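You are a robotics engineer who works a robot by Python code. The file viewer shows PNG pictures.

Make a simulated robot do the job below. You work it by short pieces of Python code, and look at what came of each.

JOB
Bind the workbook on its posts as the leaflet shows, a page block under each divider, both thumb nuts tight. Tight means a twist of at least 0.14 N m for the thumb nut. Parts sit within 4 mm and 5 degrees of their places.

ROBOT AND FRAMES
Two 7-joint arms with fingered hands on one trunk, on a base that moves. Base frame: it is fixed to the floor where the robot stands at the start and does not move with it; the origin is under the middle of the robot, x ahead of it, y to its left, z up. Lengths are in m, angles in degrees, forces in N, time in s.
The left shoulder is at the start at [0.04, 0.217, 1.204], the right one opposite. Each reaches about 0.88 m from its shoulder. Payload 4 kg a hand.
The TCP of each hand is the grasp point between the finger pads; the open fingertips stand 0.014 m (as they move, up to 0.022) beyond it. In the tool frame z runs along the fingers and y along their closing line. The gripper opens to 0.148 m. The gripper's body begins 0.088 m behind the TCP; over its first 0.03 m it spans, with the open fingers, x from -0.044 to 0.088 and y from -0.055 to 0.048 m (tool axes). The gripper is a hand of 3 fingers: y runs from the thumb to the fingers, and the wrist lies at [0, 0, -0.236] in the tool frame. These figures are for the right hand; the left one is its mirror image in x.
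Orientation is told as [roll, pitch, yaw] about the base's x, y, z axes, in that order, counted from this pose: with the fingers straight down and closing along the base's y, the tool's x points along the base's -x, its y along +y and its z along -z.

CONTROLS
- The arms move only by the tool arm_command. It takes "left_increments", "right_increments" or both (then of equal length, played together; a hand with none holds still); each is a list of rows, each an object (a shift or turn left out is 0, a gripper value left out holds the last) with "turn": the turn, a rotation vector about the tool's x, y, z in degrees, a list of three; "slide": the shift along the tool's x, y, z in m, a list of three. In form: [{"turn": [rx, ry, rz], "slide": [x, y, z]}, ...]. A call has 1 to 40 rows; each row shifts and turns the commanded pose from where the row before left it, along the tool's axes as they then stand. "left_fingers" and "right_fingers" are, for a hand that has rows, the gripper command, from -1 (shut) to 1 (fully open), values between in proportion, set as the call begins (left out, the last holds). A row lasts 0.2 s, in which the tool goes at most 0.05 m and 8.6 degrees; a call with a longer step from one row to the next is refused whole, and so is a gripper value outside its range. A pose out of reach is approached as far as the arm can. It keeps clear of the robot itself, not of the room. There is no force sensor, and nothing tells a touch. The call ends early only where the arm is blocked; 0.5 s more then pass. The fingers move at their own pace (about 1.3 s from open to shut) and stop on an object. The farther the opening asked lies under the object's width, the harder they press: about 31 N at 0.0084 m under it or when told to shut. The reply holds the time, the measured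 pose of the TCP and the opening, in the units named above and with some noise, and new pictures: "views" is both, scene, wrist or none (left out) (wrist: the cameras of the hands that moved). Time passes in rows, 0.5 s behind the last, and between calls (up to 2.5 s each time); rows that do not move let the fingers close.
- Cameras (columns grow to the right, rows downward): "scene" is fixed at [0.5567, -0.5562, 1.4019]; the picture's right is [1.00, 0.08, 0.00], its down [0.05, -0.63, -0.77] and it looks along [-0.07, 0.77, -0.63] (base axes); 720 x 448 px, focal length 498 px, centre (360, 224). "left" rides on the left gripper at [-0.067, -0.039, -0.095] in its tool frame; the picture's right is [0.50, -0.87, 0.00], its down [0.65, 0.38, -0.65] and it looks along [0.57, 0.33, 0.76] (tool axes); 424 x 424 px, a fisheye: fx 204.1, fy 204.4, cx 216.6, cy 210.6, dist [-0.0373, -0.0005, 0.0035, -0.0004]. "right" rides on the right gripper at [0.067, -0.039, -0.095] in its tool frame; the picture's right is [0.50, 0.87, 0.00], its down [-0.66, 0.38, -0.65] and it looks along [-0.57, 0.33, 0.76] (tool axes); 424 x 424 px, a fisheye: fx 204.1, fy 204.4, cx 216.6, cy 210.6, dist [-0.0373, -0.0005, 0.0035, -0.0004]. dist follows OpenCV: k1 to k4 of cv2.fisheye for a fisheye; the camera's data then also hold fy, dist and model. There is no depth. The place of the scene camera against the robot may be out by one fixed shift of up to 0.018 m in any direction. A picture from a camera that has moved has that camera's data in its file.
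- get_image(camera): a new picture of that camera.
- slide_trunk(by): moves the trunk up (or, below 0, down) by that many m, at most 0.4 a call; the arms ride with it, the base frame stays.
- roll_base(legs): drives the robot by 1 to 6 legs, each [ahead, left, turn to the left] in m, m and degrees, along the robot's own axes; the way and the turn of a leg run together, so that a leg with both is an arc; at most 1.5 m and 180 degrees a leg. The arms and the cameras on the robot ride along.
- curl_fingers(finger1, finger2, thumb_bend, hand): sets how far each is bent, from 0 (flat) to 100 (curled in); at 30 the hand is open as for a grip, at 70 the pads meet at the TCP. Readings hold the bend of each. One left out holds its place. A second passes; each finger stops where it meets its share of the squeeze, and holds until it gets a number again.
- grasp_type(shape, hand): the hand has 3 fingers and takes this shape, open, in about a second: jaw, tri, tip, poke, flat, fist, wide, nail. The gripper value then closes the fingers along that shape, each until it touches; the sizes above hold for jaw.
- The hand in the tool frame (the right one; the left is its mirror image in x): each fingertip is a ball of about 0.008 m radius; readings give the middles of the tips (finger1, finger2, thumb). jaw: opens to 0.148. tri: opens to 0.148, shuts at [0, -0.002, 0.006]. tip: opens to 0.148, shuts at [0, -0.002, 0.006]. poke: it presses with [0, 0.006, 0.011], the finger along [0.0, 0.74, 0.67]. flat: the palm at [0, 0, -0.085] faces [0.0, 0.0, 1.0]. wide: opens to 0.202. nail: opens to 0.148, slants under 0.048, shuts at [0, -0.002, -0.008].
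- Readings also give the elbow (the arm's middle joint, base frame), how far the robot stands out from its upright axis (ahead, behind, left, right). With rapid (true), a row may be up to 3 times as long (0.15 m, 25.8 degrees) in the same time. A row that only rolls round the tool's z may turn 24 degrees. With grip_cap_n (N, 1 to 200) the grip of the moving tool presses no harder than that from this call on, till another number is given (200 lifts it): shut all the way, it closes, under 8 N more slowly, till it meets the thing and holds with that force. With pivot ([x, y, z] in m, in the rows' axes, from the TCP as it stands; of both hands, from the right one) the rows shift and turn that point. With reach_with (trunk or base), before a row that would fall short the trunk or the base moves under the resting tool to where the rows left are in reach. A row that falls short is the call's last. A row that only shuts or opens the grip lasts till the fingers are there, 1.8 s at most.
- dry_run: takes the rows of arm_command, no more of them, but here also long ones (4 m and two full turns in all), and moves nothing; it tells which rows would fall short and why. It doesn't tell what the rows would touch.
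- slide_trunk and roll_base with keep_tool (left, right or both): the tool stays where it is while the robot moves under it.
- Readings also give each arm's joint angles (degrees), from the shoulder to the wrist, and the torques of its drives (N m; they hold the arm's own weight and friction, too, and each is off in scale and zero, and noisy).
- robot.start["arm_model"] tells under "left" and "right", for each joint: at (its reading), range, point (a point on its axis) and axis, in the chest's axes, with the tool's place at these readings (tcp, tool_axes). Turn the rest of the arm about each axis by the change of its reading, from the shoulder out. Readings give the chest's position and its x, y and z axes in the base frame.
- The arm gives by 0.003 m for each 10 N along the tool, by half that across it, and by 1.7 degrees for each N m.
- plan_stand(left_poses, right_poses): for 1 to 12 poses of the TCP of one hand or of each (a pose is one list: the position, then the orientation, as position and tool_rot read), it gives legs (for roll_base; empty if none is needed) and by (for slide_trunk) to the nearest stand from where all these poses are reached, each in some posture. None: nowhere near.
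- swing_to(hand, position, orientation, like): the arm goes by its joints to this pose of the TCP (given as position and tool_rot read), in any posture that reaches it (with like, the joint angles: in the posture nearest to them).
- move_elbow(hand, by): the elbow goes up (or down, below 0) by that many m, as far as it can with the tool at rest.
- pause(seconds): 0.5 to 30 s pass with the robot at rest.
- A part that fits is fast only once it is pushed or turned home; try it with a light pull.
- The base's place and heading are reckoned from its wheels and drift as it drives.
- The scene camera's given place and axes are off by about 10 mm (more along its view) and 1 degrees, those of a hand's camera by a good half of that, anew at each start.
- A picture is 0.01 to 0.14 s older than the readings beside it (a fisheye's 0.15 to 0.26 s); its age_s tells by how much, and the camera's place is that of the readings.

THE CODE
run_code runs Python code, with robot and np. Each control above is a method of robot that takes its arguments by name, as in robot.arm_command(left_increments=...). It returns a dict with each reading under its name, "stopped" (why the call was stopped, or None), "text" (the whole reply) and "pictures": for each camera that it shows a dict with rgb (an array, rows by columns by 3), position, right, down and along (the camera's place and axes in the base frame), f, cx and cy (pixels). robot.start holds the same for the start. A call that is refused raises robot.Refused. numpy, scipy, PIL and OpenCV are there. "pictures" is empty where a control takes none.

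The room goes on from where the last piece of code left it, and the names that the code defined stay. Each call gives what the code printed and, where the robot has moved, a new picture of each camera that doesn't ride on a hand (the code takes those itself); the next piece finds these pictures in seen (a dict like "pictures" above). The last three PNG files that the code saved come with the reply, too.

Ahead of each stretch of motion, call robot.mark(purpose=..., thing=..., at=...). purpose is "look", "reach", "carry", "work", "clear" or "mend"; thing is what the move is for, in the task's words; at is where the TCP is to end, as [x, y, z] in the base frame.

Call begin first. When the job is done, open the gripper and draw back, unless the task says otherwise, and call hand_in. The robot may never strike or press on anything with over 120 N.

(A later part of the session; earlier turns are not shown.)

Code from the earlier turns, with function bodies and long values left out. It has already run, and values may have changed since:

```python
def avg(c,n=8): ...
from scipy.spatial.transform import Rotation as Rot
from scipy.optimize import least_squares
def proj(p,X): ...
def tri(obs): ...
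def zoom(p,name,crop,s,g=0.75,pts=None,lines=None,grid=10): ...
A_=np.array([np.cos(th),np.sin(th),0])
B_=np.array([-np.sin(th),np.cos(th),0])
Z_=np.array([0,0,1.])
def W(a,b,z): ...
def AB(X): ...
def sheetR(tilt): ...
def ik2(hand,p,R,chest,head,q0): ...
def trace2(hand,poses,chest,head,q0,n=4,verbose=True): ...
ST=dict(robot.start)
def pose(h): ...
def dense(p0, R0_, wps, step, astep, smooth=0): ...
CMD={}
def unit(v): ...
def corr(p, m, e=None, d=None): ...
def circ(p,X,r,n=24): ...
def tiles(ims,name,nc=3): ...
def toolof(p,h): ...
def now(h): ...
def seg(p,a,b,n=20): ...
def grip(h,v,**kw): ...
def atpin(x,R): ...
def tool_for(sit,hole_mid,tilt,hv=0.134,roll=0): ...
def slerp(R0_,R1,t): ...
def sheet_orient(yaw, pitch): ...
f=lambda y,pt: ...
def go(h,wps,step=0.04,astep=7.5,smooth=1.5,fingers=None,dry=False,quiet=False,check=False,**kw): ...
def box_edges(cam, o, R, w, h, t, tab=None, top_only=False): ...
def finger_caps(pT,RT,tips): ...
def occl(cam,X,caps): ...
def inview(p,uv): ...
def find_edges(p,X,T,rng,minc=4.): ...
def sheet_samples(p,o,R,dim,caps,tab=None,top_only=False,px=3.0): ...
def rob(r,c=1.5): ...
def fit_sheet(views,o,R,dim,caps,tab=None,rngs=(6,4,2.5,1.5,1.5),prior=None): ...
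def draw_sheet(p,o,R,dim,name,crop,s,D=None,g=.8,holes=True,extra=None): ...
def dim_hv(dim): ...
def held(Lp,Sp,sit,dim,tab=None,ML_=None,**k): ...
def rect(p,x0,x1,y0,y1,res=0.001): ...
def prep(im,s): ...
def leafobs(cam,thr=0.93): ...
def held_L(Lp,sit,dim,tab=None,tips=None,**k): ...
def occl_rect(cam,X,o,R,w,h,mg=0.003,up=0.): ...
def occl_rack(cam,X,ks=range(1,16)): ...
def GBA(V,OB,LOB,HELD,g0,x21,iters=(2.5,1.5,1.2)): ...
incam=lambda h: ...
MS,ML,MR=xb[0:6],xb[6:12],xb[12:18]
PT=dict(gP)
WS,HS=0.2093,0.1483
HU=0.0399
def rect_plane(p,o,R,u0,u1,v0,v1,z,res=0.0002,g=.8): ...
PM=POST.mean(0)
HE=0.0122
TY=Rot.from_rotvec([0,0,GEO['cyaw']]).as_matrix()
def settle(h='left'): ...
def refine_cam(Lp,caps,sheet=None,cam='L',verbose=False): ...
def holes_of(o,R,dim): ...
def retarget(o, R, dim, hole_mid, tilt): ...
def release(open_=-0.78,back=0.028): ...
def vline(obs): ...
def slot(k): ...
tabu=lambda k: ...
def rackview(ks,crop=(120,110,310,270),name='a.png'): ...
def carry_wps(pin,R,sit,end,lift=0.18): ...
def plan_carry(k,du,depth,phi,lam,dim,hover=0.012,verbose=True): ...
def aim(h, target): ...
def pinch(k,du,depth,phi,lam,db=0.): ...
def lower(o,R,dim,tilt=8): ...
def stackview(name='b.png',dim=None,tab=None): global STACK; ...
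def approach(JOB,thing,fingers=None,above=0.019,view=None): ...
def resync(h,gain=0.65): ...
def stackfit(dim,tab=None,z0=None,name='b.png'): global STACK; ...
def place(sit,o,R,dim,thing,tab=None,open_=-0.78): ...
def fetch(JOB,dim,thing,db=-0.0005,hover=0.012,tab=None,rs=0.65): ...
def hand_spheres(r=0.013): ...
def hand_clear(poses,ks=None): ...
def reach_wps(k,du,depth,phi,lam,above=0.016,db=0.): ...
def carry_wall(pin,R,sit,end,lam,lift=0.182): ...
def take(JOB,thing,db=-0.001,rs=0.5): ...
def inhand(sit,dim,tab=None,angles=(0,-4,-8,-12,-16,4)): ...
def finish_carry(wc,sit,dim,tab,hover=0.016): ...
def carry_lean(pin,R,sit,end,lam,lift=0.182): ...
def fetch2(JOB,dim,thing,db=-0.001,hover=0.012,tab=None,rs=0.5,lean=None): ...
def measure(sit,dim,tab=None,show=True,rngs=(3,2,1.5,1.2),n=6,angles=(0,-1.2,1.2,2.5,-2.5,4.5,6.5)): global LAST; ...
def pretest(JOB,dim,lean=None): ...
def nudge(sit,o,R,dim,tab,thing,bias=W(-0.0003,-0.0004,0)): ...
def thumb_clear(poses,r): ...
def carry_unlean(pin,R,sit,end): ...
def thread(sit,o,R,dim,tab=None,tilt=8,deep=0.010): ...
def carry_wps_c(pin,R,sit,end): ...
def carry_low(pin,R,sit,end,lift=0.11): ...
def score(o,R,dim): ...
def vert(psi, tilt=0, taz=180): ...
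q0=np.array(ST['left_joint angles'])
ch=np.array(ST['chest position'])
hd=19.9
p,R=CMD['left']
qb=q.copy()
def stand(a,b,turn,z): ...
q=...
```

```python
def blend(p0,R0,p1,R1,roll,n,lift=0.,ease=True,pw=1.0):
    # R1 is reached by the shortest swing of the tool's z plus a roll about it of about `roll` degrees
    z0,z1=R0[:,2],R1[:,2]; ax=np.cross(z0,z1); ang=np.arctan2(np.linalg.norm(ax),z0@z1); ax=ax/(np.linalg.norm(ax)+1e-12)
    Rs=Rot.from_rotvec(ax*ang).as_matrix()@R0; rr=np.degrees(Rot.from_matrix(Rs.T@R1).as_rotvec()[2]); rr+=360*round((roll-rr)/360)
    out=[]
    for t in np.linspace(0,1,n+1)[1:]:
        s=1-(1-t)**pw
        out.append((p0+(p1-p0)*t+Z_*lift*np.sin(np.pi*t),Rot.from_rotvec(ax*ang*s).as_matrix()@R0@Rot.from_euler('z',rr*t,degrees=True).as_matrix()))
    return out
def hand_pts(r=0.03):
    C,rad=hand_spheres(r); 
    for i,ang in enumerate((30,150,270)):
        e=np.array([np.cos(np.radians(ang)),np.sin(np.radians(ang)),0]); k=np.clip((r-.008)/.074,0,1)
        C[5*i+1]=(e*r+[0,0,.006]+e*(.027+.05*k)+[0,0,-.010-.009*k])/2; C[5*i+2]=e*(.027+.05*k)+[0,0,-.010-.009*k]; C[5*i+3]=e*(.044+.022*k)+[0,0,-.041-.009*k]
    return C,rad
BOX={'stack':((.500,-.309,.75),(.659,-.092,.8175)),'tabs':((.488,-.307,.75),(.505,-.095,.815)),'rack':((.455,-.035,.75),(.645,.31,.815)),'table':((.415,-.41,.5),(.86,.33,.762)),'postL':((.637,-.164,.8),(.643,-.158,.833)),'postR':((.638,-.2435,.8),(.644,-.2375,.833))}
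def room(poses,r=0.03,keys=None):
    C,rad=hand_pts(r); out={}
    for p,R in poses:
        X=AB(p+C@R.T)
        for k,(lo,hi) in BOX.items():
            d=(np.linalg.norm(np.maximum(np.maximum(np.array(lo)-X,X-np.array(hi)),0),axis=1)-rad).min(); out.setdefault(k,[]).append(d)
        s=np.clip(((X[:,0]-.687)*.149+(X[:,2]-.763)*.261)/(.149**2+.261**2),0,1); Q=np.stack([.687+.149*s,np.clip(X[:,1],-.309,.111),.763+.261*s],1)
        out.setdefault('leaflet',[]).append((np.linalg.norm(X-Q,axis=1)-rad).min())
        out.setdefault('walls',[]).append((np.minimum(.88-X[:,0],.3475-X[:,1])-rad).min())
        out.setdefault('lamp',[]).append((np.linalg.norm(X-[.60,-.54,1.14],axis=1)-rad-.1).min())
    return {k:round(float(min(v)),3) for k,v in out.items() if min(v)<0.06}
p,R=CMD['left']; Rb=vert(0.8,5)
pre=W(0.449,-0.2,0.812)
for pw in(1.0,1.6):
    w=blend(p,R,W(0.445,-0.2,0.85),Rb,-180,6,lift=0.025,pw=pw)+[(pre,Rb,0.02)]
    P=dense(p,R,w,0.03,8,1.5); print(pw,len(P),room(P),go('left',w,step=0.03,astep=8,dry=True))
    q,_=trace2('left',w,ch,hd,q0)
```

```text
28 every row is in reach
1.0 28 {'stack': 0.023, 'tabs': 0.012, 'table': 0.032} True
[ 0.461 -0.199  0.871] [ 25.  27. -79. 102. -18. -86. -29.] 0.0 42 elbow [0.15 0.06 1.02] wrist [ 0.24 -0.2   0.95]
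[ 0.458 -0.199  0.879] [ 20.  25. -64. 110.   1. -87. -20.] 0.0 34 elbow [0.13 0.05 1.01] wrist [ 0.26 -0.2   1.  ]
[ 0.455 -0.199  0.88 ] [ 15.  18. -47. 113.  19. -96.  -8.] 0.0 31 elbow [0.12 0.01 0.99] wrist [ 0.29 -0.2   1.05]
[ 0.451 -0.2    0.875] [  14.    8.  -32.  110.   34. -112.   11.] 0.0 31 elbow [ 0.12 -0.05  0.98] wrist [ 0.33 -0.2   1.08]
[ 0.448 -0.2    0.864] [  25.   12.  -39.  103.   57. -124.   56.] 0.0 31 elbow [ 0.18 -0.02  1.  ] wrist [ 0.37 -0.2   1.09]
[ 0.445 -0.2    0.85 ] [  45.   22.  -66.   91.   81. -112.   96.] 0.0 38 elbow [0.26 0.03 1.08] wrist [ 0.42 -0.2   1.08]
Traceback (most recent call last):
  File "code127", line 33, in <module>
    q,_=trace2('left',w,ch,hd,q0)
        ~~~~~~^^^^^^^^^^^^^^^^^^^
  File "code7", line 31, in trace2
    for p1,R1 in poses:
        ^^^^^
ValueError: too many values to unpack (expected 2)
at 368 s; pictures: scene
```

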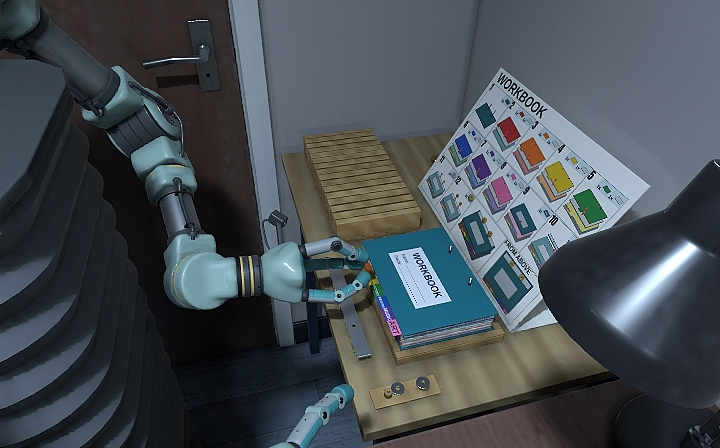

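```python
for pw in(1.6,2.4):
    w=blend(p,R,W(0.445,-0.2,0.85),Rb,-180,8,lift=0.03,pw=pw)+[(pre,Rb,0.02)]
    P=dense(p,R,w,0.03,8.2,1.5); print(pw,len(P),room(P),go('left',w,step=0.03,astep=8.2,dry=True))
    q,_=trace2('left',[x[:2] for x in w],ch,hd,q0)
```

```text
28 every row is in reach
1.6 28 {'stack': 0.023, 'tabs': 0.012, 'table': 0.032} True
[ 0.462 -0.199  0.871] [ 26.  27. -81. 103. -14. -88. -37.] 0.0 41 elbow [0.16 0.06 1.02] wrist [ 0.24 -0.2   0.96]
[ 0.459 -0.199  0.879] [ 23.  26. -67. 111.   7. -91. -33.] 0.0 33 elbow [0.15 0.05 1.01] wrist [ 0.27 -0.2   1.01]
[ 0.457 -0.199  0.884] [  20.   21.  -52.  113.   26. -101.  -24.] 0.0 31 elbow [0.14 0.03 1.  ] wrist [ 0.3  -0.2   1.06]
[ 0.455 -0.199  0.885] [  18.   12.  -37.  111.   39. -115.  -11.] 0.0 32 elbow [ 0.14 -0.02  0.99] wrist [ 0.33 -0.2   1.09]
[ 0.452 -0.199  0.882] [  26.   14.  -41.  106.   57. -124.   21.] 0.0 32 elbow [ 0.18 -0.01  1.01] wrist [ 0.37 -0.2   1.1 ]
[ 0.45  -0.2    0.874] [  44.   24.  -66.  100.   74. -113.   56.] 0.0 39 elbow [0.25 0.04 1.08] wrist [ 0.39 -0.2   1.1 ]
[ 0.447 -0.2    0.863] [  48.   23.  -70.   95.   81. -109.   77.] 0.0 45 elbow [0.27 0.04 1.1 ] wrist [ 0.42 -0.2   1.1 ]
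[ 0.445 -0.2    0.85 ] [  47.   22.  -69.   91.   82. -109.   96.] 0.0 45 elbow [0.27 0.03 1.09] wrist [ 0.42 -0.2   1.08]
[ 0.449 -0.2    0.812] [  45.   21.  -70.   84.   76. -102.   90.] 0.0 44 elbow [0.26 0.02 1.08] wrist [ 0.43 -0.2   1.05]
28 every row is in reach
2.4 28 {'stack': 0.023, 'tabs': 0.012, 'table': 0.032} True
[ 0.462 -0.199  0.871] [ 27.  28. -78. 106.  -4. -89. -42.] 0.0 38 elbow [0.16 0.06 1.02] wrist [ 0.25 -0.2   0.98]
[ 0.459 -0.199  0.879] [ 25.  24. -61. 112.  24. -98. -38.] 0.0 32 elbow [0.16 0.05 1.02] wrist [ 0.29 -0.2   1.05]
[ 0.457 -0.199  0.884] [  23.   17.  -45.  110.   44. -114.  -25.] 0.0 32 elbow [0.16 0.   1.  ] wrist [ 0.34 -0.2   1.09]
[ 0.455 -0.199  0.885] [  31.   17.  -47.  105.   63. -123.    4.] 0.0 35 elbow [0.2  0.01 1.03] wrist [ 0.37 -0.2   1.11]
[ 0.452 -0.199  0.882] [  49.   25.  -71.  100.   78. -110.   36.] 0.0 40 elbow [0.27 0.05 1.1 ] wrist [ 0.4  -0.2   1.11]
[ 0.45  -0.2    0.874] [  50.   24.  -71.   95.   83. -109.   56.] 0.0 45 elbow [0.28 0.04 1.11] wrist [ 0.42 -0.2   1.11]
[ 0.447 -0.2    0.863] [  50.   23.  -71.   93.   84. -108.   76.] 0.0 46 elbow [0.28 0.04 1.11] wrist [ 0.42 -0.2   1.1 ]
[ 0.445 -0.2    0.85 ] [  48.   23.  -71.   91.   82. -107.   97.] 0.0 46 elbow [0.27 0.03 1.1 ] wrist [ 0.42 -0.2   1.08]
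[ 0.449 -0.2    0.812] [  46.   21.  -71.   84.   77. -101.   90.] 0.0 44 elbow [0.26 0.02 1.08] wrist [ 0.43 -0.2   1.05]
at 368 s; pictures: scene
```

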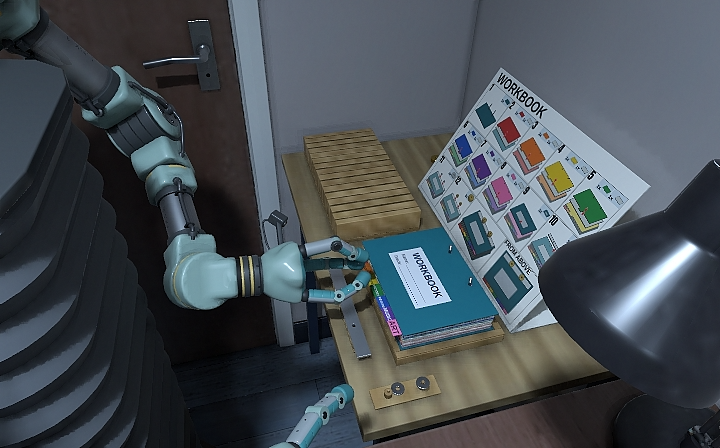

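```python
pre=W(0.449,-0.203,0.818)
w=blend(p,R,W(0.445,-0.202,0.85),Rb,-180,8,lift=0.03,pw=2.4)+[(pre,Rb,0.02)]
robot.mark(purpose='reach',thing='bar',at=W(0.451,-0.203,0.786).tolist())
go('left',w,step=0.03,astep=8.2,fingers=-0.39)
print(np.array(ST['left_fingertips']),ST['left_bend'])
L=avg('left',8); S=avg('scene',8); Rp=avg('right',8); pT,RT=toolof(L,'left'); caps=finger_caps(pT,RT,ST['left_fingertips'])
pc=refine_cam(L,caps,verbose=True); ps=corr(S,MS); pr=corr(Rp,MR)
X=pT+np.array(ST['left_fingertips'])@RT.T; print(AB(X))
bl=lambda c:[seg(c,PT[a],PT[b]) for a,b in[('bNL','bFL'),('bFL','bFR'),('bFR','bNR'),('bNR','bNL')]]+[circ(c,x,.008) for x in X]
zoom(pc,'a.png',(0,0,424,424),3,0.7,lines=bl(pc),grid=20)
tiles([zoom(ps,None,(300,220,410,370),6,0.8,lines=bl(ps)),zoom(pr,None,(225,140,335,260),7,0.7,lines=bl(pr))],'b.png',2)
```

```text
t 373.7 left ab [ 0.4482 -0.2048  0.8206] gap 0.044 q [21.2, -6.4, -14.4, 87.5, 46.3, -131.9, 64.5] elbow [ 0.16 -0.13  0.99] chest z 1.3198 stopped None | err mm [-0.8 -1.8  2.6] deg [-0.13 -0.    0.1 ]
[[-0.0256  0.0149  0.0053]
 [ 0.0257  0.0151  0.0058]
 [ 0.0001 -0.0301  0.0064]] [58.0, 58.0, 58.0]
  cam fix 1 30 [0.4 1.3 0.4] [ 3.4 -1.2  1.5]
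[[ 0.4642 -0.2312  0.8169]
 [ 0.4637 -0.1799  0.8162]
 [ 0.4191 -0.2061  0.8118]]
at 374 s; pictures: scene, a.png, b.png
```

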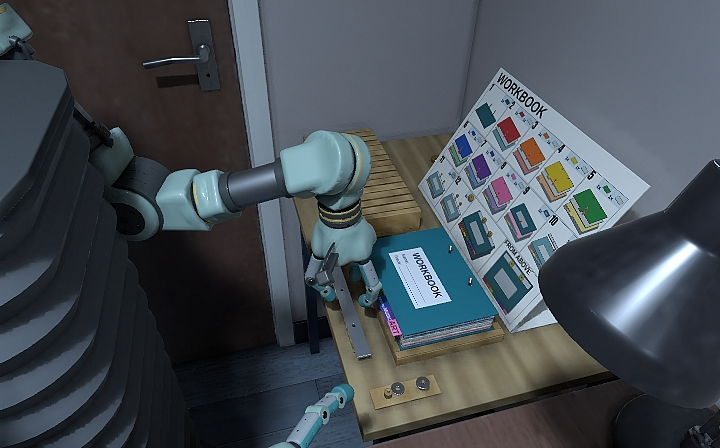

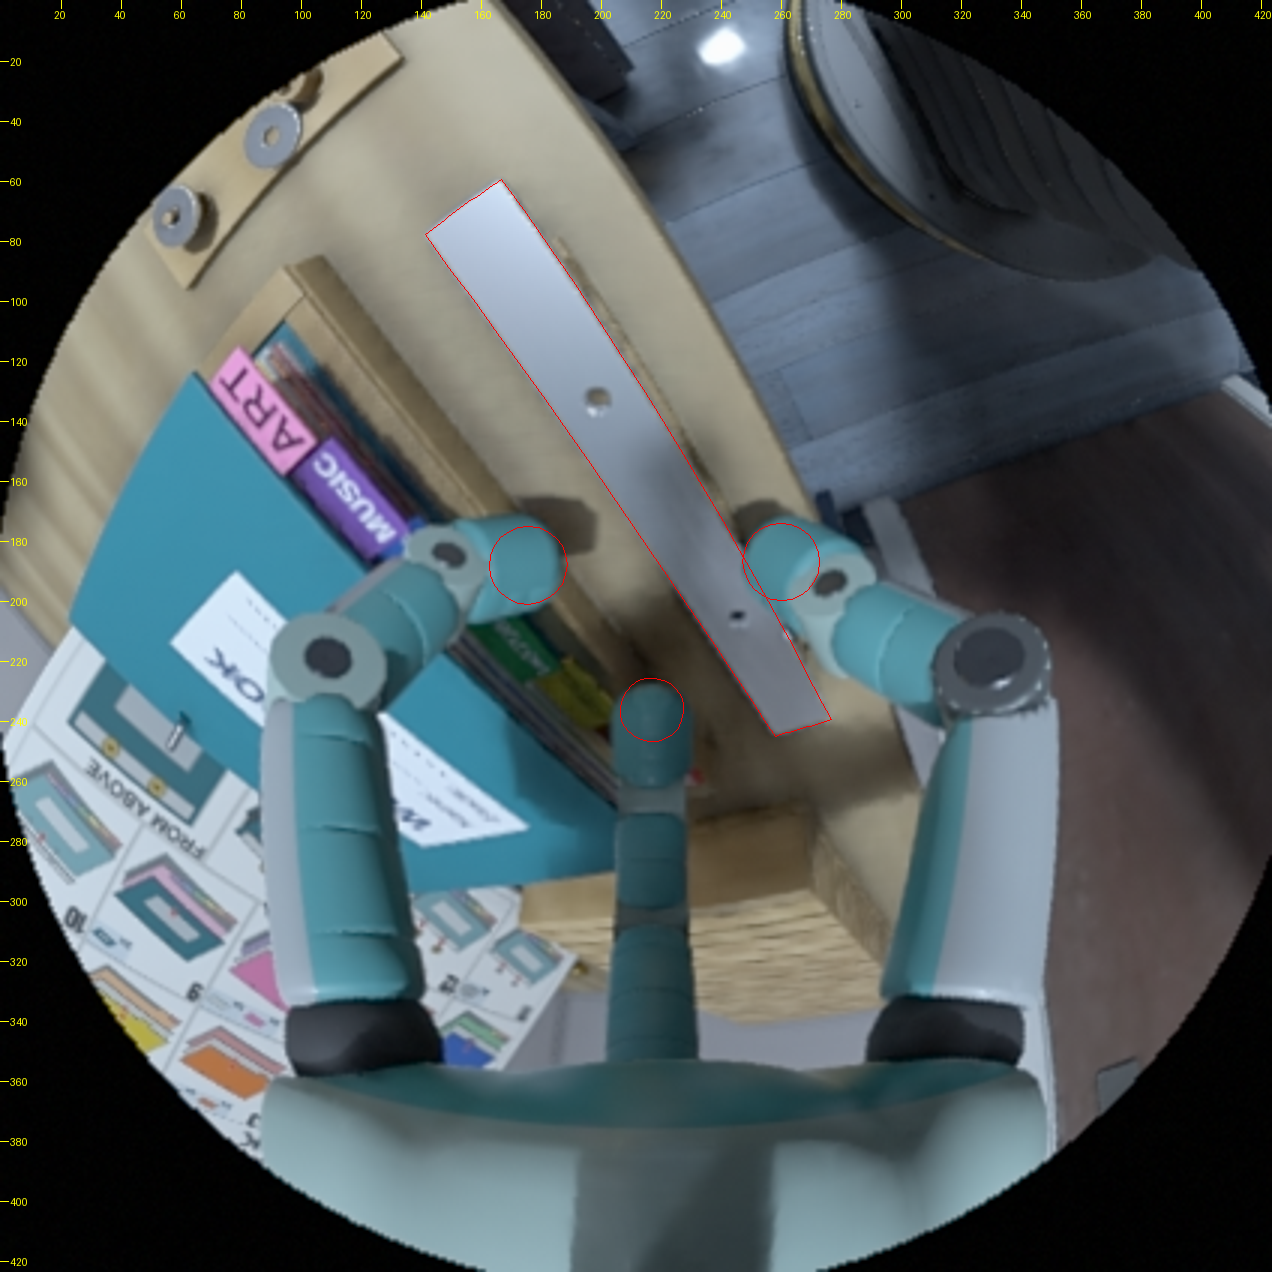

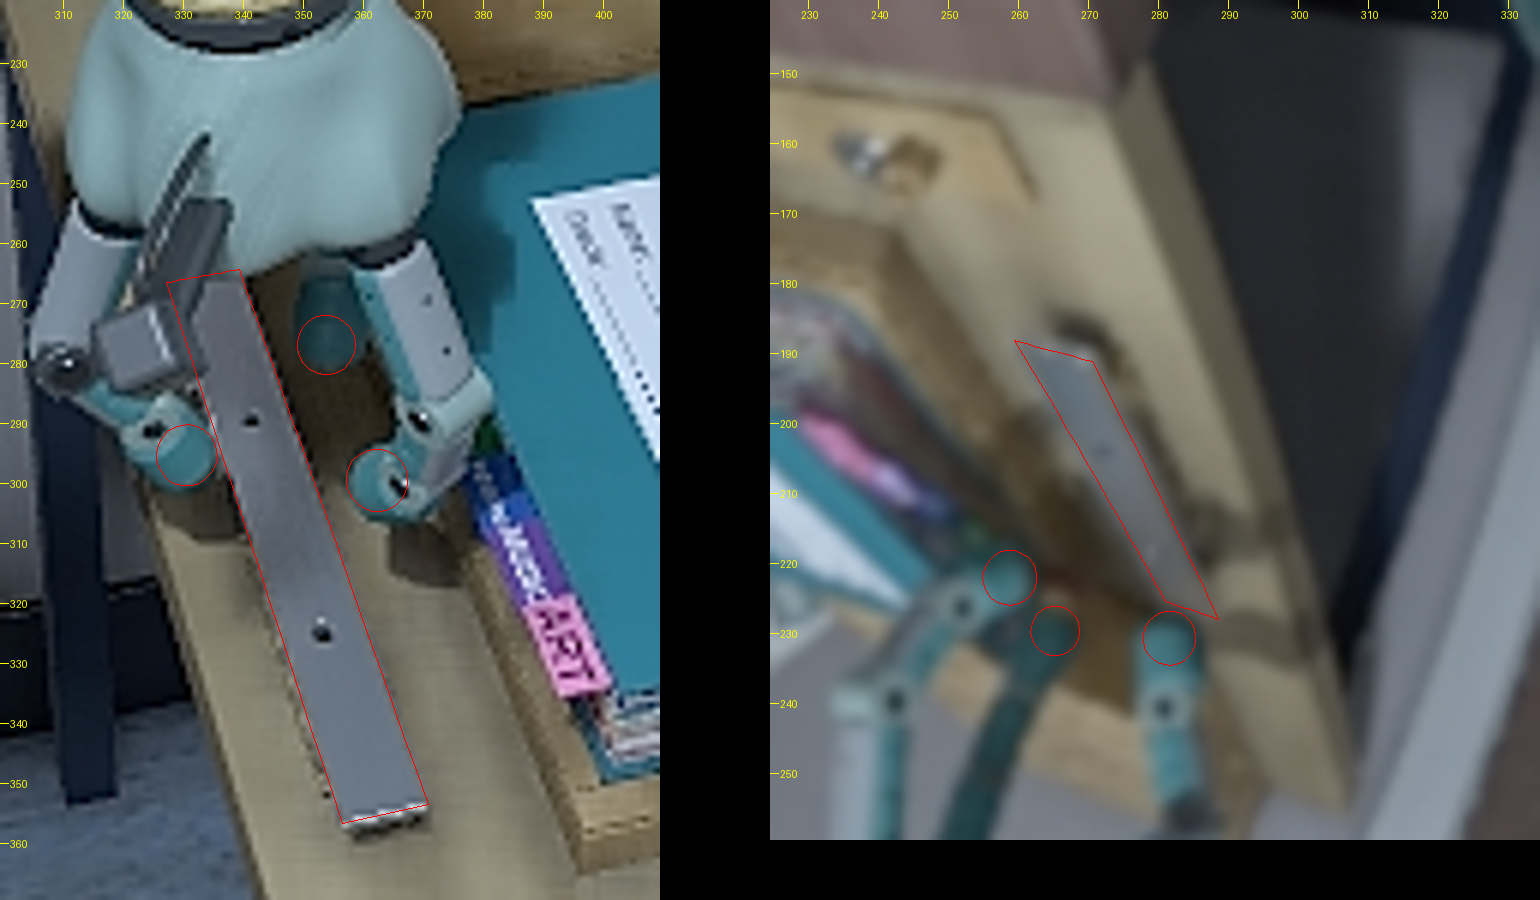

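```python
resync('left',0.85); p,R=CMD['left']; print(AB(p))
t=W(0.4524,-0.2035,0.7822)
w=[(t+Z_*0.022,Rb,0.012),(t,Rb,0.008)]
print(room(dense(p,R,w,0.01,5,1)))
go('left',w,step=0.01,astep=5,smooth=1)
pT,RT=now('left'); print(AB(pT+np.array(ST['left_fingertips'])@RT.T))
L=avg('left',6); S=avg('scene',6); caps=finger_caps(pT,RT,ST['left_fingertips']); pc=refine_cam(L,caps,verbose=True); ps=corr(S,MS); X=pT+np.array(ST['left_fingertips'])@RT.T
tiles([zoom(pc,None,(120,110,320,290),4,0.7,lines=bl(pc),grid=20),zoom(ps,None,(310,270,400,360),8,0.8,lines=bl(ps))],'a.png',2)
```

```text
[ 0.4485 -0.205   0.8203]
{'stack': 0.016, 'tabs': 0.006, 'table': 0.003}
t 375.3 left ab [ 0.4534 -0.2028  0.7811] gap 0.044 q [21.5, -3.2, -18.4, 80.2, 42.7, -119.2, 60.4] elbow [ 0.16 -0.11  0.99] chest z 1.3198 stopped None | err mm [ 1.   0.7 -1.1] deg [-0.13 -0.1   0.1 ]
[[ 0.4702 -0.2295  0.7785]
 [ 0.4697 -0.1782  0.7778]
 [ 0.4251 -0.2044  0.7733]]
  cam fix 0 26 [-0.5  0.2 -0.8] [-0.3  2.   1.4]
at 375 s; pictures: scene, a.png
```

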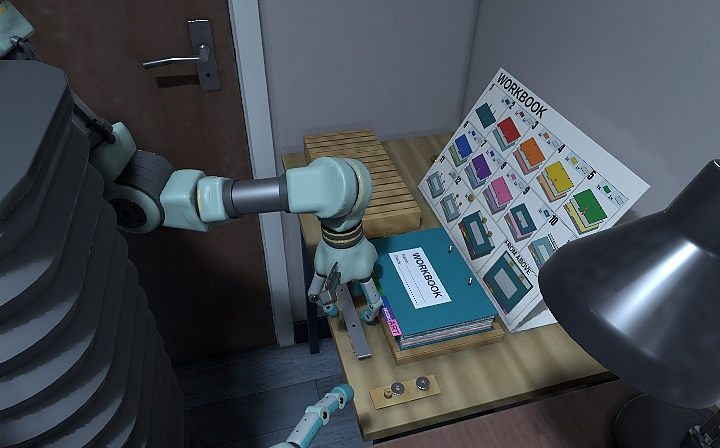

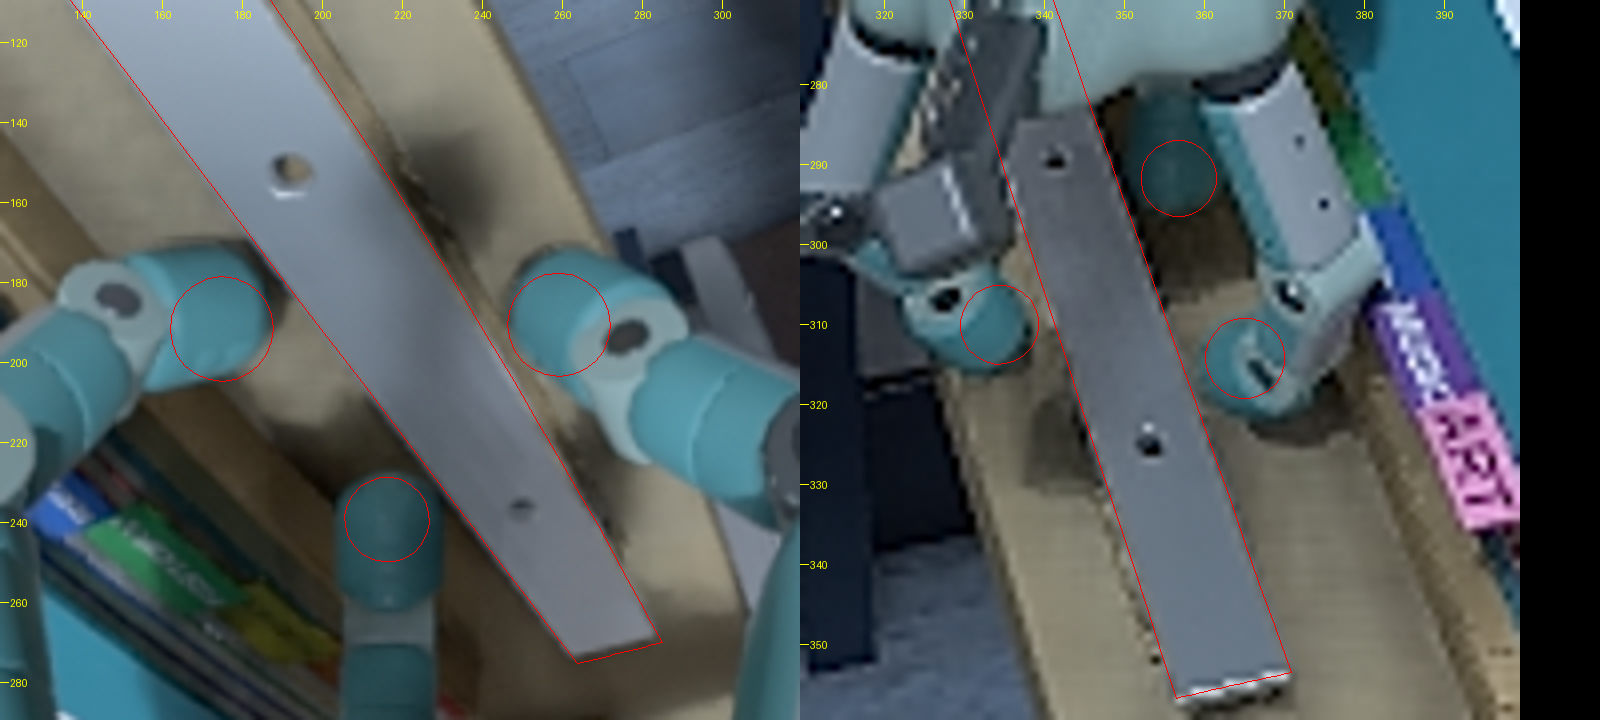

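```python
grip('left',-1,grip_cap_n=15)
tp=np.array(ST['left_fingertips']); gap=tp[:2,1].mean()-tp[2,1]; print(gap)
assert 0.033<gap<0.042
BAR_THERE=False
p,R=CMD['left']
robot.mark(purpose='carry',thing='bar onto the posts',at=W(0.647,-0.2006,0.832).tolist())
go('left',[(p+Z_*0.008,R,0.006),(p+W(-.004,0,0.04),R,0.015),(p+W(0,0,0.095),R)],step=0.025,smooth=1)
print(np.array(ST['left_fingertips']))
L=avg('left',6); S=avg('scene',6); pc=corr(L,ML); ps=corr(S,MS)
zoom(pc,'a.png',(0,0,424,424),2,0.7,grid=20)
```

```text
t 376.6 left ab [ 0.4533 -0.2028  0.781 ] gap 0.0287 q [21.5, -3.2, -18.4, 80.2, 42.7, -119.1, 60.3] elbow [ 0.16 -0.11  0.99] chest z 1.3197 stopped None | err mm [ 0.9  0.7 -1.2] deg [-0.13 -0.1   0.1 ]
   tips [[-0.0143, 0.0098, 0.0052], [0.0171, 0.0114, 0.0056], [-0.0002, -0.0238, 0.006]] [65.0, 64.0, 61.0] tq [12.22, -4.91, 2.2, 5.21, -0.31, 0.22, -0.06]
0.0344
t 379.6 left ab [ 0.4507 -0.2036  0.8768] gap 0.0247 q [39.6, 17.3, -51.3, 94.5, 83.8, -128.8, 99.1] elbow [0.25 0.   1.06] chest z 1.3206 stopped None | err mm [-1.7 -0.1 -0.4] deg [-0.13 -0.1   0.1 ]
[[-0.0061  0.0091  0.0035]
 [ 0.0065  0.0093  0.0017]
 [-0.0001 -0.0225  0.0055]]
at 380 s; pictures: scene, a.png
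```

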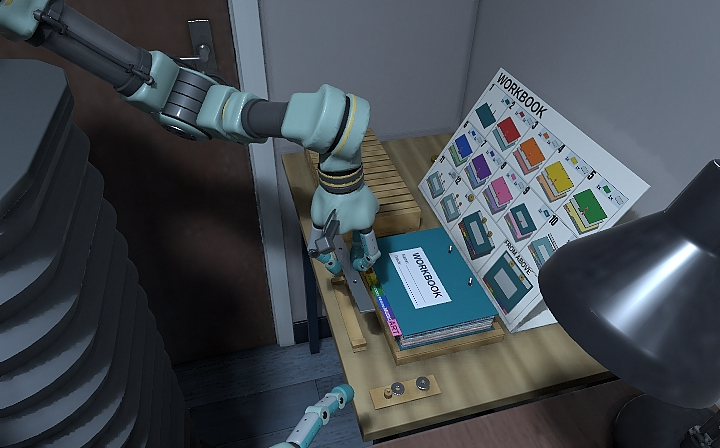

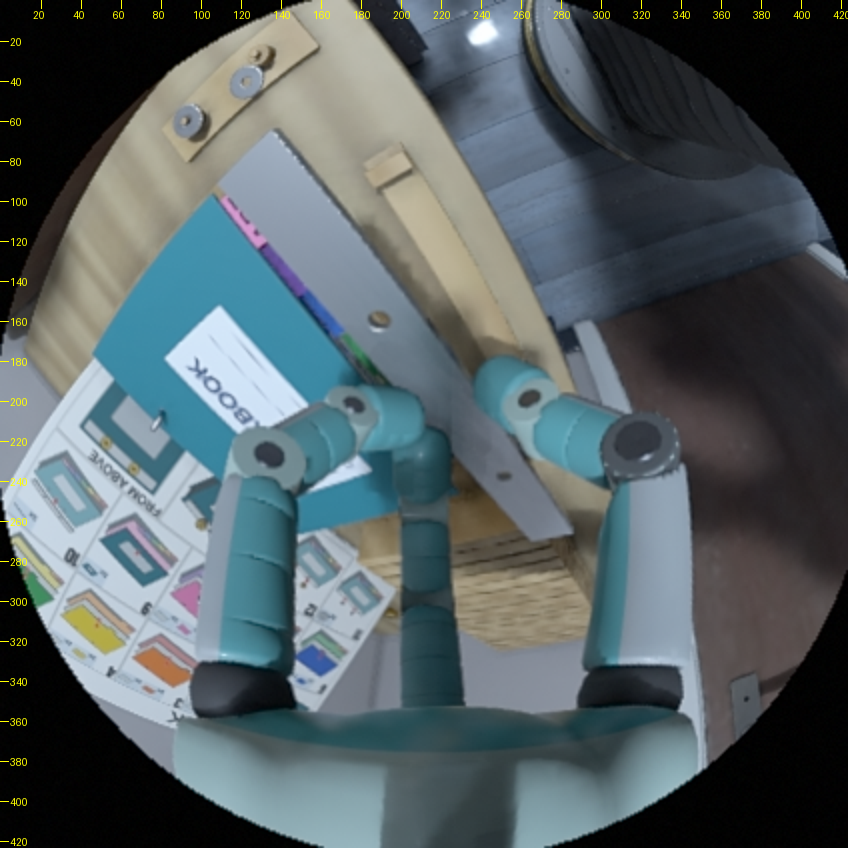

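```python
def dim_hv(dim): return dim[1]/2 if dim[1]<0.05 else HE+(dim[1]-HS)/2
DB=(0.1988,0.0223,0.003)
L=avg('left',10); S=avg('scene',10); Rp=avg('right',8); pT,RT=toolof(L,'left')
def caps_all(pT,RT,tips):
    c=finger_caps(pT,RT,tips); x=pT+RT@[-.069,-.038,-.103]
    return c,c+[(x,x,.018),(x,pT+RT@[-.04,-.023,-.15],.014)]
caps,capsS=caps_all(pT,RT,ST['left_fingertips'])
pc=refine_cam(L,caps,verbose=True); ps=corr(S,MS); pr=corr(Rp,MR)
def fit_multi(views,o,R,dim,rngs):
    # views: (camera, weight, caps)
    o0,R0_=o.copy(),R.copy()
    for rng in rngs:
        D=[]
        for p,wt,cp in views:
            Xl,Tl=sheet_samples(p,o,R,dim,cp,None); q,n,ok,g=find_edges(p,o+Xl@R.T,Tl@R.T,rng)
            D.append((p,Xl[ok],q[ok],n[ok],wt*np.clip(g[ok]/15,.4,1)))
        def f(x):
            R1=R@Rot.from_rotvec(x[3:]).as_matrix(); o1=o+x[:3]
            r=[w*rob(((proj(p,o1+Xl@R1.T)-q)*n).sum(1)/(.15*rng+.1)) for p,Xl,q,n,w in D]
            return np.concatenate(r+[(o1-o0)/.01,Rot.from_matrix(R0_.T@R1).as_rotvec()/.15])
        x=least_squares(f,np.zeros(6),x_scale=.01).x; o=o+x[:3]; R=R@Rot.from_rotvec(x[3:]).as_matrix()
    s=0
    for p,wt,cp in views:
        Xl,Tl=sheet_samples(p,o,R,dim,cp,None); X=o+Xl@R.T; q,n_,ok,g=find_edges(p,X,Tl@R.T,1.2)
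        r=((proj(p,X)-q)*n_).sum(1); s+=wt*np.mean(ok*np.exp(-.5*(r/.45)**2))
    return s,o,R
cand=[]
for tl in(-15,-5,5,15):
  for dz in(-.003,0):
    for rl in (-2,0,2):
        R0=TY@sheetR(tl)@Rot.from_euler('y',rl,degrees=True).as_matrix(); c=pT+RT@[0,-.0066,.006]+Z_*dz
        cand.append(fit_multi([(ps,1,capsS),(pc,1,caps)],c+R0@[0,DB[1]/2,0],R0,DB,(6,4,2.5,1.5,1.2)))
cand.sort(key=lambda c:-c[0])
for s,o,R in cand[:8]: print(round(s,2),AB(holes_of(o,R,DB)).round(4).tolist(),'tilt',np.degrees(np.arcsin(R[2,1])).round(1),'in hand',(RT.T@(o-R@[0,DB[1]/2,0]-pT)*1000).round(1))
s,o,R=cand[0]
tiles([draw_sheet(pc,o,R,DB,None,(90,50,300,290),4),draw_sheet(ps,o,R,DB,None,(310,215,400,325),8)],'a.png',2)
draw_sheet(pr,o,R,DB,'b.png',(220,200,320,290),9)
```

```text
cam fix 3 0 [-0.1  0.2 -0.3] [0.4 2.2 1.2]
1.72 [[0.4447, -0.162, 0.8686], [0.4484, -0.2416, 0.8731]] tilt 14.9 in hand [ 1.8 -6.   6.3]
1.72 [[0.4447, -0.162, 0.8686], [0.4484, -0.2416, 0.873]] tilt 14.9 in hand [ 1.8 -6.   6.3]
1.72 [[0.4447, -0.162, 0.8686], [0.4484, -0.2416, 0.873]] tilt 14.9 in hand [ 1.8 -6.   6.3]
1.72 [[0.4447, -0.162, 0.8686], [0.4484, -0.2416, 0.873]] tilt 14.8 in hand [ 1.8 -6.   6.3]
1.72 [[0.4447, -0.162, 0.8686], [0.4484, -0.2416, 0.873]] tilt 14.9 in hand [ 1.8 -6.   6.3]
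1.72 [[0.4447, -0.162, 0.8686], [0.4484, -0.2416, 0.873]] tilt 14.8 in hand [ 1.8 -6.   6.3]
1.72 [[0.4448, -0.162, 0.8685], [0.4484, -0.2416, 0.873]] tilt 14.8 in hand [ 1.7 -6.   6.4]
1.72 [[0.4447, -0.162, 0.8686], [0.4484, -0.2416, 0.873]] tilt 14.8 in hand [ 1.7 -6.   6.4]
at 380 s; pictures: a.png, b.png
```

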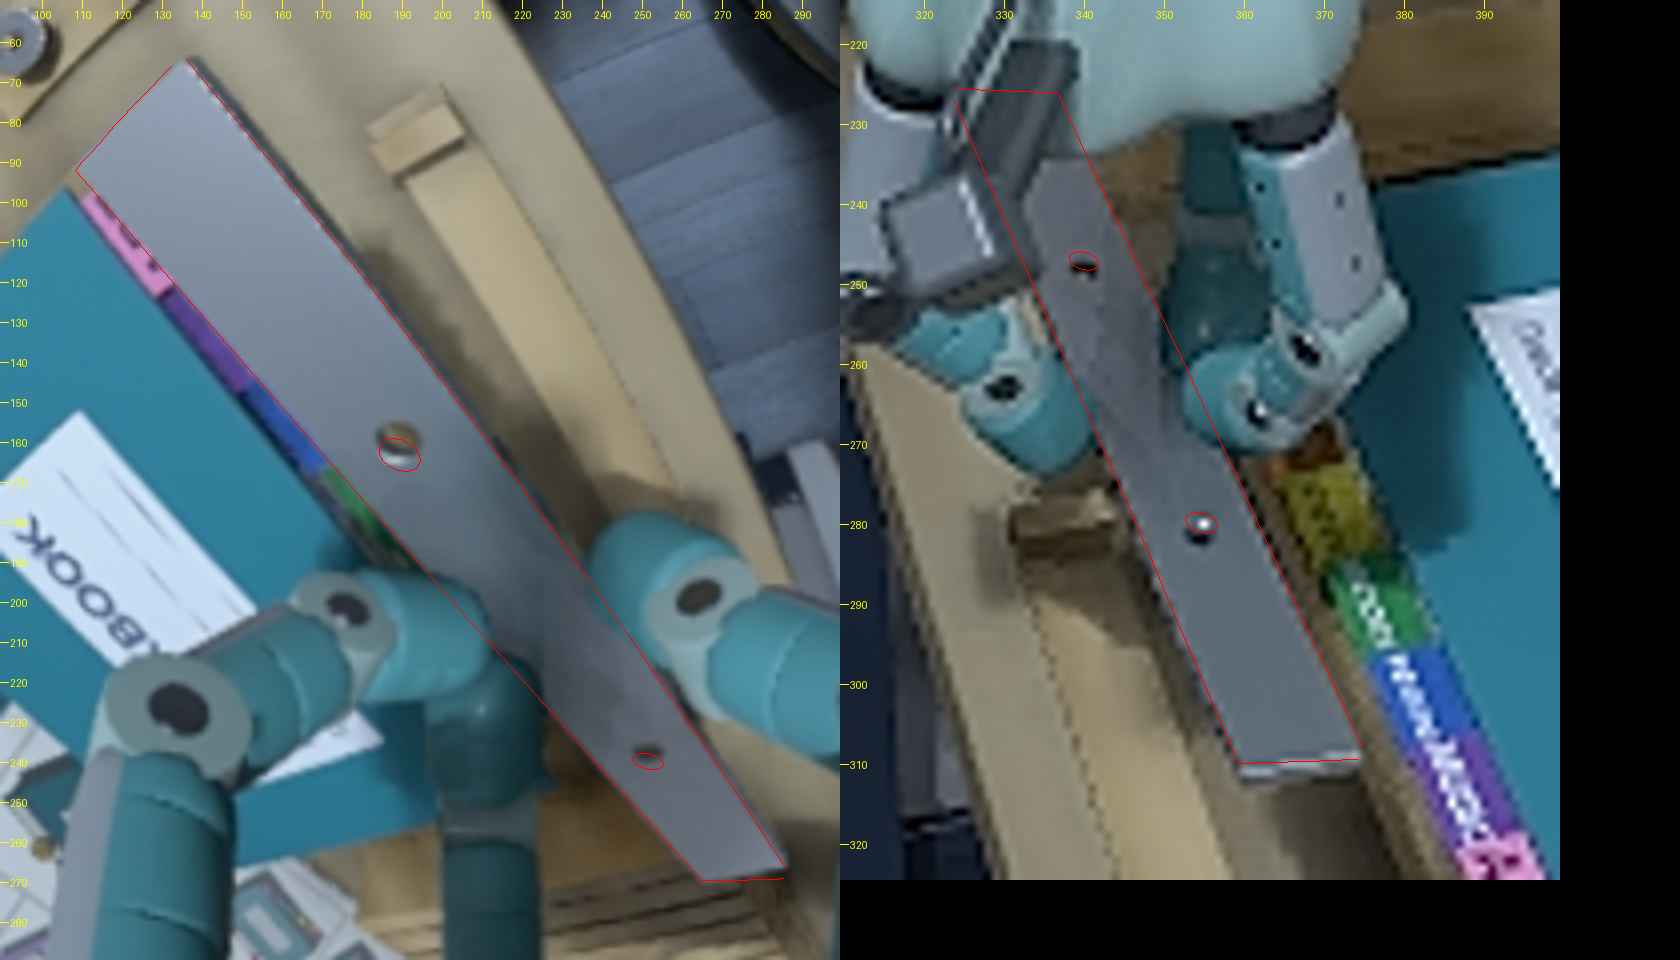

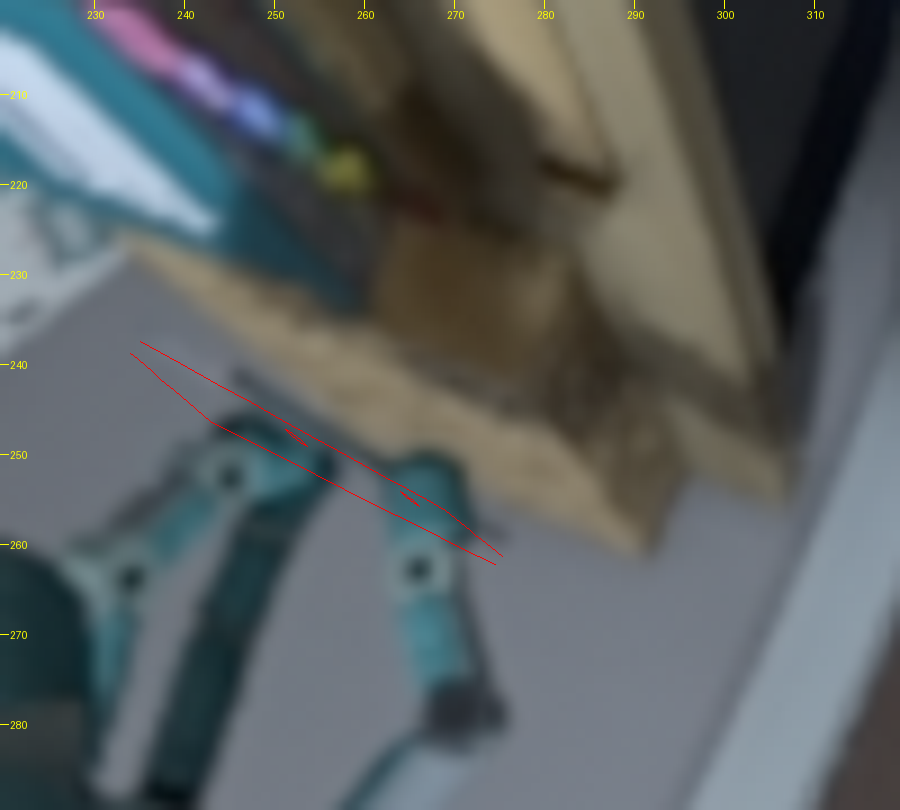

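```python
def ring(p,o,R,dim,u,rad=0.003,n=14):
    t=np.linspace(0,2*np.pi,n,endpoint=False); sg=np.sign((R.T@(p['position']-o))[2])
    return np.stack([u+rad*np.cos(t),-dim[1]/2+rad*np.sin(t),0*t+sg*dim[2]/2],1),np.stack([-np.sin(t),np.cos(t),0*t],1)
def fit_bar(views,o,R,dim,rngs,top=False):
    o0,R0_=o.copy(),R.copy()
    def samples(p,cp,o,R,rng):
        Xl,Tl=sheet_samples(p,o,R,dim,cp,None,top_only=top); w=np.ones(len(Xl))
        if p.get('model')=='fisheye' and rng<2.6:
            for u in(-HU,HU):
                x,t=ring(p,o,R,dim,u); m=~occl(p['position'],o+x@R.T,cp); Xl=np.vstack([Xl,x[m]]); Tl=np.vstack([Tl,t[m]]); w=np.r_[w,np.ones(m.sum())]
        return Xl,Tl,w
    for rng in rngs:
        D=[]
        for p,wt,cp in views:
            Xl,Tl,w=samples(p,cp,o,R,rng); q,n,ok,g=find_edges(p,o+Xl@R.T,Tl@R.T,rng)
            D.append((p,Xl[ok],q[ok],n[ok],wt*np.clip(g[ok]/15,.4,1)*w[ok]))
        def f(x):
            R1=R@Rot.from_rotvec(x[3:]).as_matrix(); o1=o+x[:3]
            r=[w*rob(((proj(p,o1+Xl@R1.T)-q)*n).sum(1)/(.15*rng+.1)) for p,Xl,q,n,w in D]
            return np.concatenate(r+[(o1-o0)/.01,Rot.from_matrix(R0_.T@R1).as_rotvec()/.15])
        x=least_squares(f,np.zeros(6),x_scale=.01).x; o=o+x[:3]; R=R@Rot.from_rotvec(x[3:]).as_matrix()
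    s=0
    for p,wt,cp in views:
        Xl,Tl,w=samples(p,cp,o,R,1.2); X=o+Xl@R.T; q,n_,ok,g=find_edges(p,X,Tl@R.T,1.2)
        r=((proj(p,X)-q)*n_).sum(1); s+=wt*np.mean(ok*np.exp(-.5*(r/.45)**2))
    return s,o,R
hR,_=tri([(pc,np.array([189.,159.3])),(ps,np.array([354.5,281.0]))]); hL,r_=tri([(pc,np.array([251.,237.5])),(ps,np.array([339.8,247.4]))]); print(AB(hL),AB(hR),_,r_,np.linalg.norm(hL-hR))
cand=[]
for th in(0.003,0.004):
 for top in (False,True):
  for tl in(5,12,19):
    dim=(DB[0],DB[1],th); u=unit(hR-hL); R0=TY@sheetR(tl); u*=np.sign(u@R0[:,0]); R0=Rot.align_vectors([u],[R0[:,0]])[0].as_matrix()@R0
    c=(hL+hR)/2+R0[:,2]*th/2
    s,o,R=fit_bar([(ps,1,capsS),(pc,1,caps)],c+R0@[0,DB[1]/2,0],R0,dim,(2.5,1.5,1.2),top); cand.append((s,o,R,dim,top))
    print(th,top,tl,round(s,2),AB(holes_of(o,R,dim)).round(4).tolist(),'tilt',np.degrees(np.arcsin(R[2,1])).round(1),'in hand',(RT.T@(o-R@[0,DB[1]/2,0]-pT)*1000).round(1))
s,o,R,dim,top=max(cand,key=lambda c:c[0])
tiles([draw_sheet(pc,o,R,dim,None,(90,50,300,290),4),draw_sheet(ps,o,R,dim,None,(310,215,400,325),8)],'a.png',2)
```

```text
[ 0.4453 -0.1611  0.8679] [ 0.4478 -0.2435  0.8742] [array([-0.1,  0.2]), array([-0.1,  0.1])] [array([0.5, 0.8]), array([0.2, 0.4])] 0.08268792226610008
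0.003 False 5 1.65 [[0.4444, -0.1629, 0.8671], [0.4488, -0.2425, 0.8703]] tilt 4.1 in hand [ 0.9 -6.2  8.5]
0.003 False 12 1.65 [[0.4444, -0.1629, 0.8671], [0.4488, -0.2425, 0.8703]] tilt 4.1 in hand [ 0.9 -6.2  8.4]
0.003 False 19 1.66 [[0.4444, -0.1629, 0.8671], [0.4488, -0.2425, 0.8703]] tilt 4.3 in hand [ 0.9 -6.2  8.4]
0.003 True 5 1.65 [[0.4446, -0.1629, 0.8671], [0.4489, -0.2425, 0.8703]] tilt 5.4 in hand [ 0.9 -6.1  8.5]
0.003 True 12 1.65 [[0.4446, -0.1629, 0.8671], [0.4489, -0.2425, 0.8703]] tilt 5.4 in hand [ 0.9 -6.1  8.5]
0.003 True 19 1.66 [[0.4446, -0.1629, 0.8671], [0.4489, -0.2425, 0.8703]] tilt 5.4 in hand [ 0.9 -6.1  8.4]
0.004 False 5 1.54 [[0.4446, -0.1629, 0.8666], [0.449, -0.2425, 0.8699]] tilt 6.7 in hand [ 0.9 -6.1  8.9]
0.004 False 12 1.54 [[0.4446, -0.1629, 0.8666], [0.449, -0.2425, 0.8699]] tilt 6.7 in hand [ 0.9 -6.1  8.9]
0.004 False 19 1.56 [[0.4446, -0.1627, 0.8667], [0.4488, -0.2423, 0.8703]] tilt 7.4 in hand [ 1.1 -6.1  8.6]
0.004 True 5 1.65 [[0.4445, -0.1629, 0.8666], [0.4488, -0.2425, 0.8698]] tilt 5.4 in hand [ 0.9 -6.1  8.9]
0.004 True 12 1.65 [[0.4445, -0.1629, 0.8666], [0.4488, -0.2425, 0.8698]] tilt 5.4 in hand [ 0.9 -6.1  8.9]
0.004 True 19 1.66 [[0.4445, -0.1629, 0.8666], [0.4488, -0.2425, 0.8698]] tilt 5.4 in hand [ 0.9 -6.2  8.9]
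at 380 s; pictures: a.png
```

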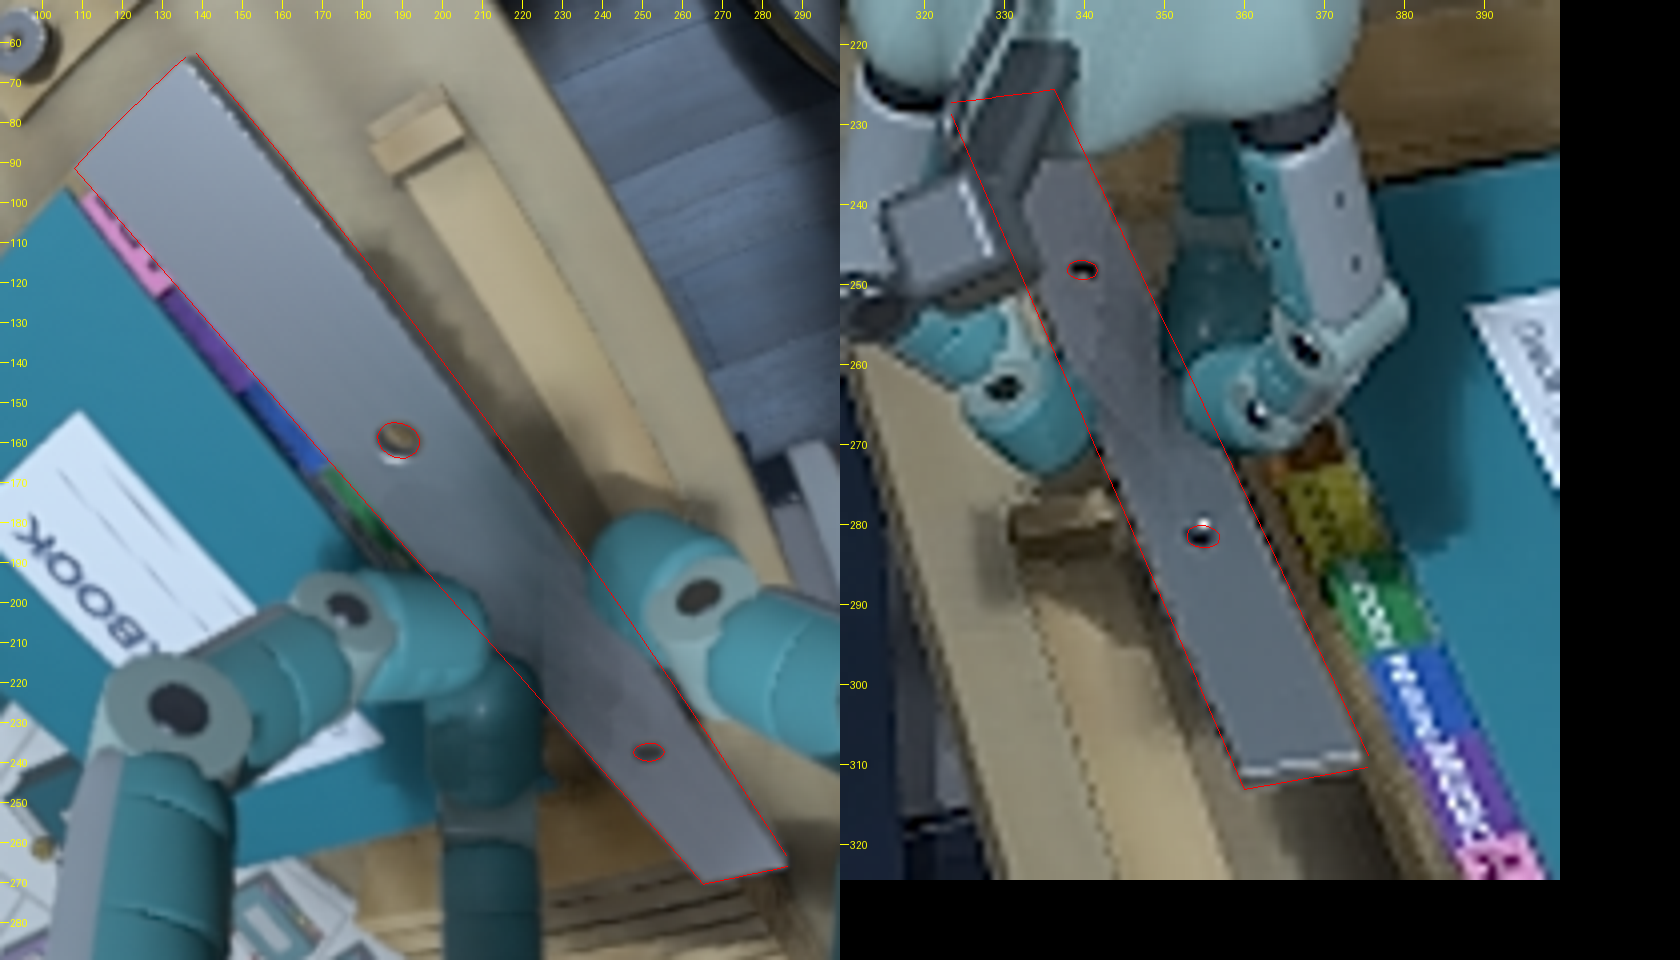

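```python
cb=[c for c in cand if c[3][2]==0.003 and c[4]][0]; o,R=cb[1],cb[2]
sitB=(RT.T@(o-pT),RT.T@R)
def tool_for_bar(sit,mid,tilt=0): return tool_for(sit,mid,tilt,hv=DB[1]/2)
e=tool_for_bar(sitB,PM+Z_*0.012,1.5); print(AB(e[0]),AB(e[1][:,2]),AB(e[1][:,1]))
mid=(e[0]+W(-0.035,0,0.022),e[1])
print(go('left',[mid],step=0.035,dry=True))
q0=np.array(ST['left_joint angles']); q,_=trace2('left',[mid],ch,hd,q0)
for t in np.linspace(0,1,6)[1:]:
    c2,h2=stand(-0.0326+.1626*t,-0.2965+.1065*t,-32*t,1.32); q,e_,m,el,wr=ik2('left',*mid,c2,h2,q); print(q.round(),round(e_,3),el.round(2))
ls=[]
for x in (W(.52,-.365,1.01),W(.52,-.365,1.10),W(.58,-.32,1.10),W(.64,-.24,1.10)): ls.append(circ(ps,x,.07))
zoom(ps,'a.png',(300,0,720,448),2,0.7,lines=ls,grid=50)
zoom(pr,'b.png',(0,0,424,424),2,0.6,lines=[circ(pr,W(.60,-.54,1.14),.08)],grid=50)
```

```text
[ 0.6452 -0.202   0.8537] [ 0.1556  0.033  -0.9873] [ 0.9876 -0.0283  0.1547]
7 every row is in reach
True
[ 0.61  -0.202  0.876] [ 60.   4. -61.  42.  73. -93.  60.] 0.0 27 elbow [ 0.33 -0.08  1.16] wrist [ 0.57 -0.21  1.11]
[  55.   16.  -61.   65.   77. -103.   78.] 0.0 [ 0.37 -0.02  1.13]
[  50.   25.  -61.   81.   80. -109.   92.] 0.0 [0.41 0.02 1.11]
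[  48.   33.  -65.   94.   83. -110.  105.] 0.0 [0.46 0.05 1.12]
[  46.   40.  -67.  104.   84. -111.  118.] 0.0 [0.51 0.06 1.12]
[  43.   45.  -68.  113.   84. -113.  130.] 0.0 [0.57 0.07 1.13]
at 380 s; pictures: scene, a.png, b.png
```

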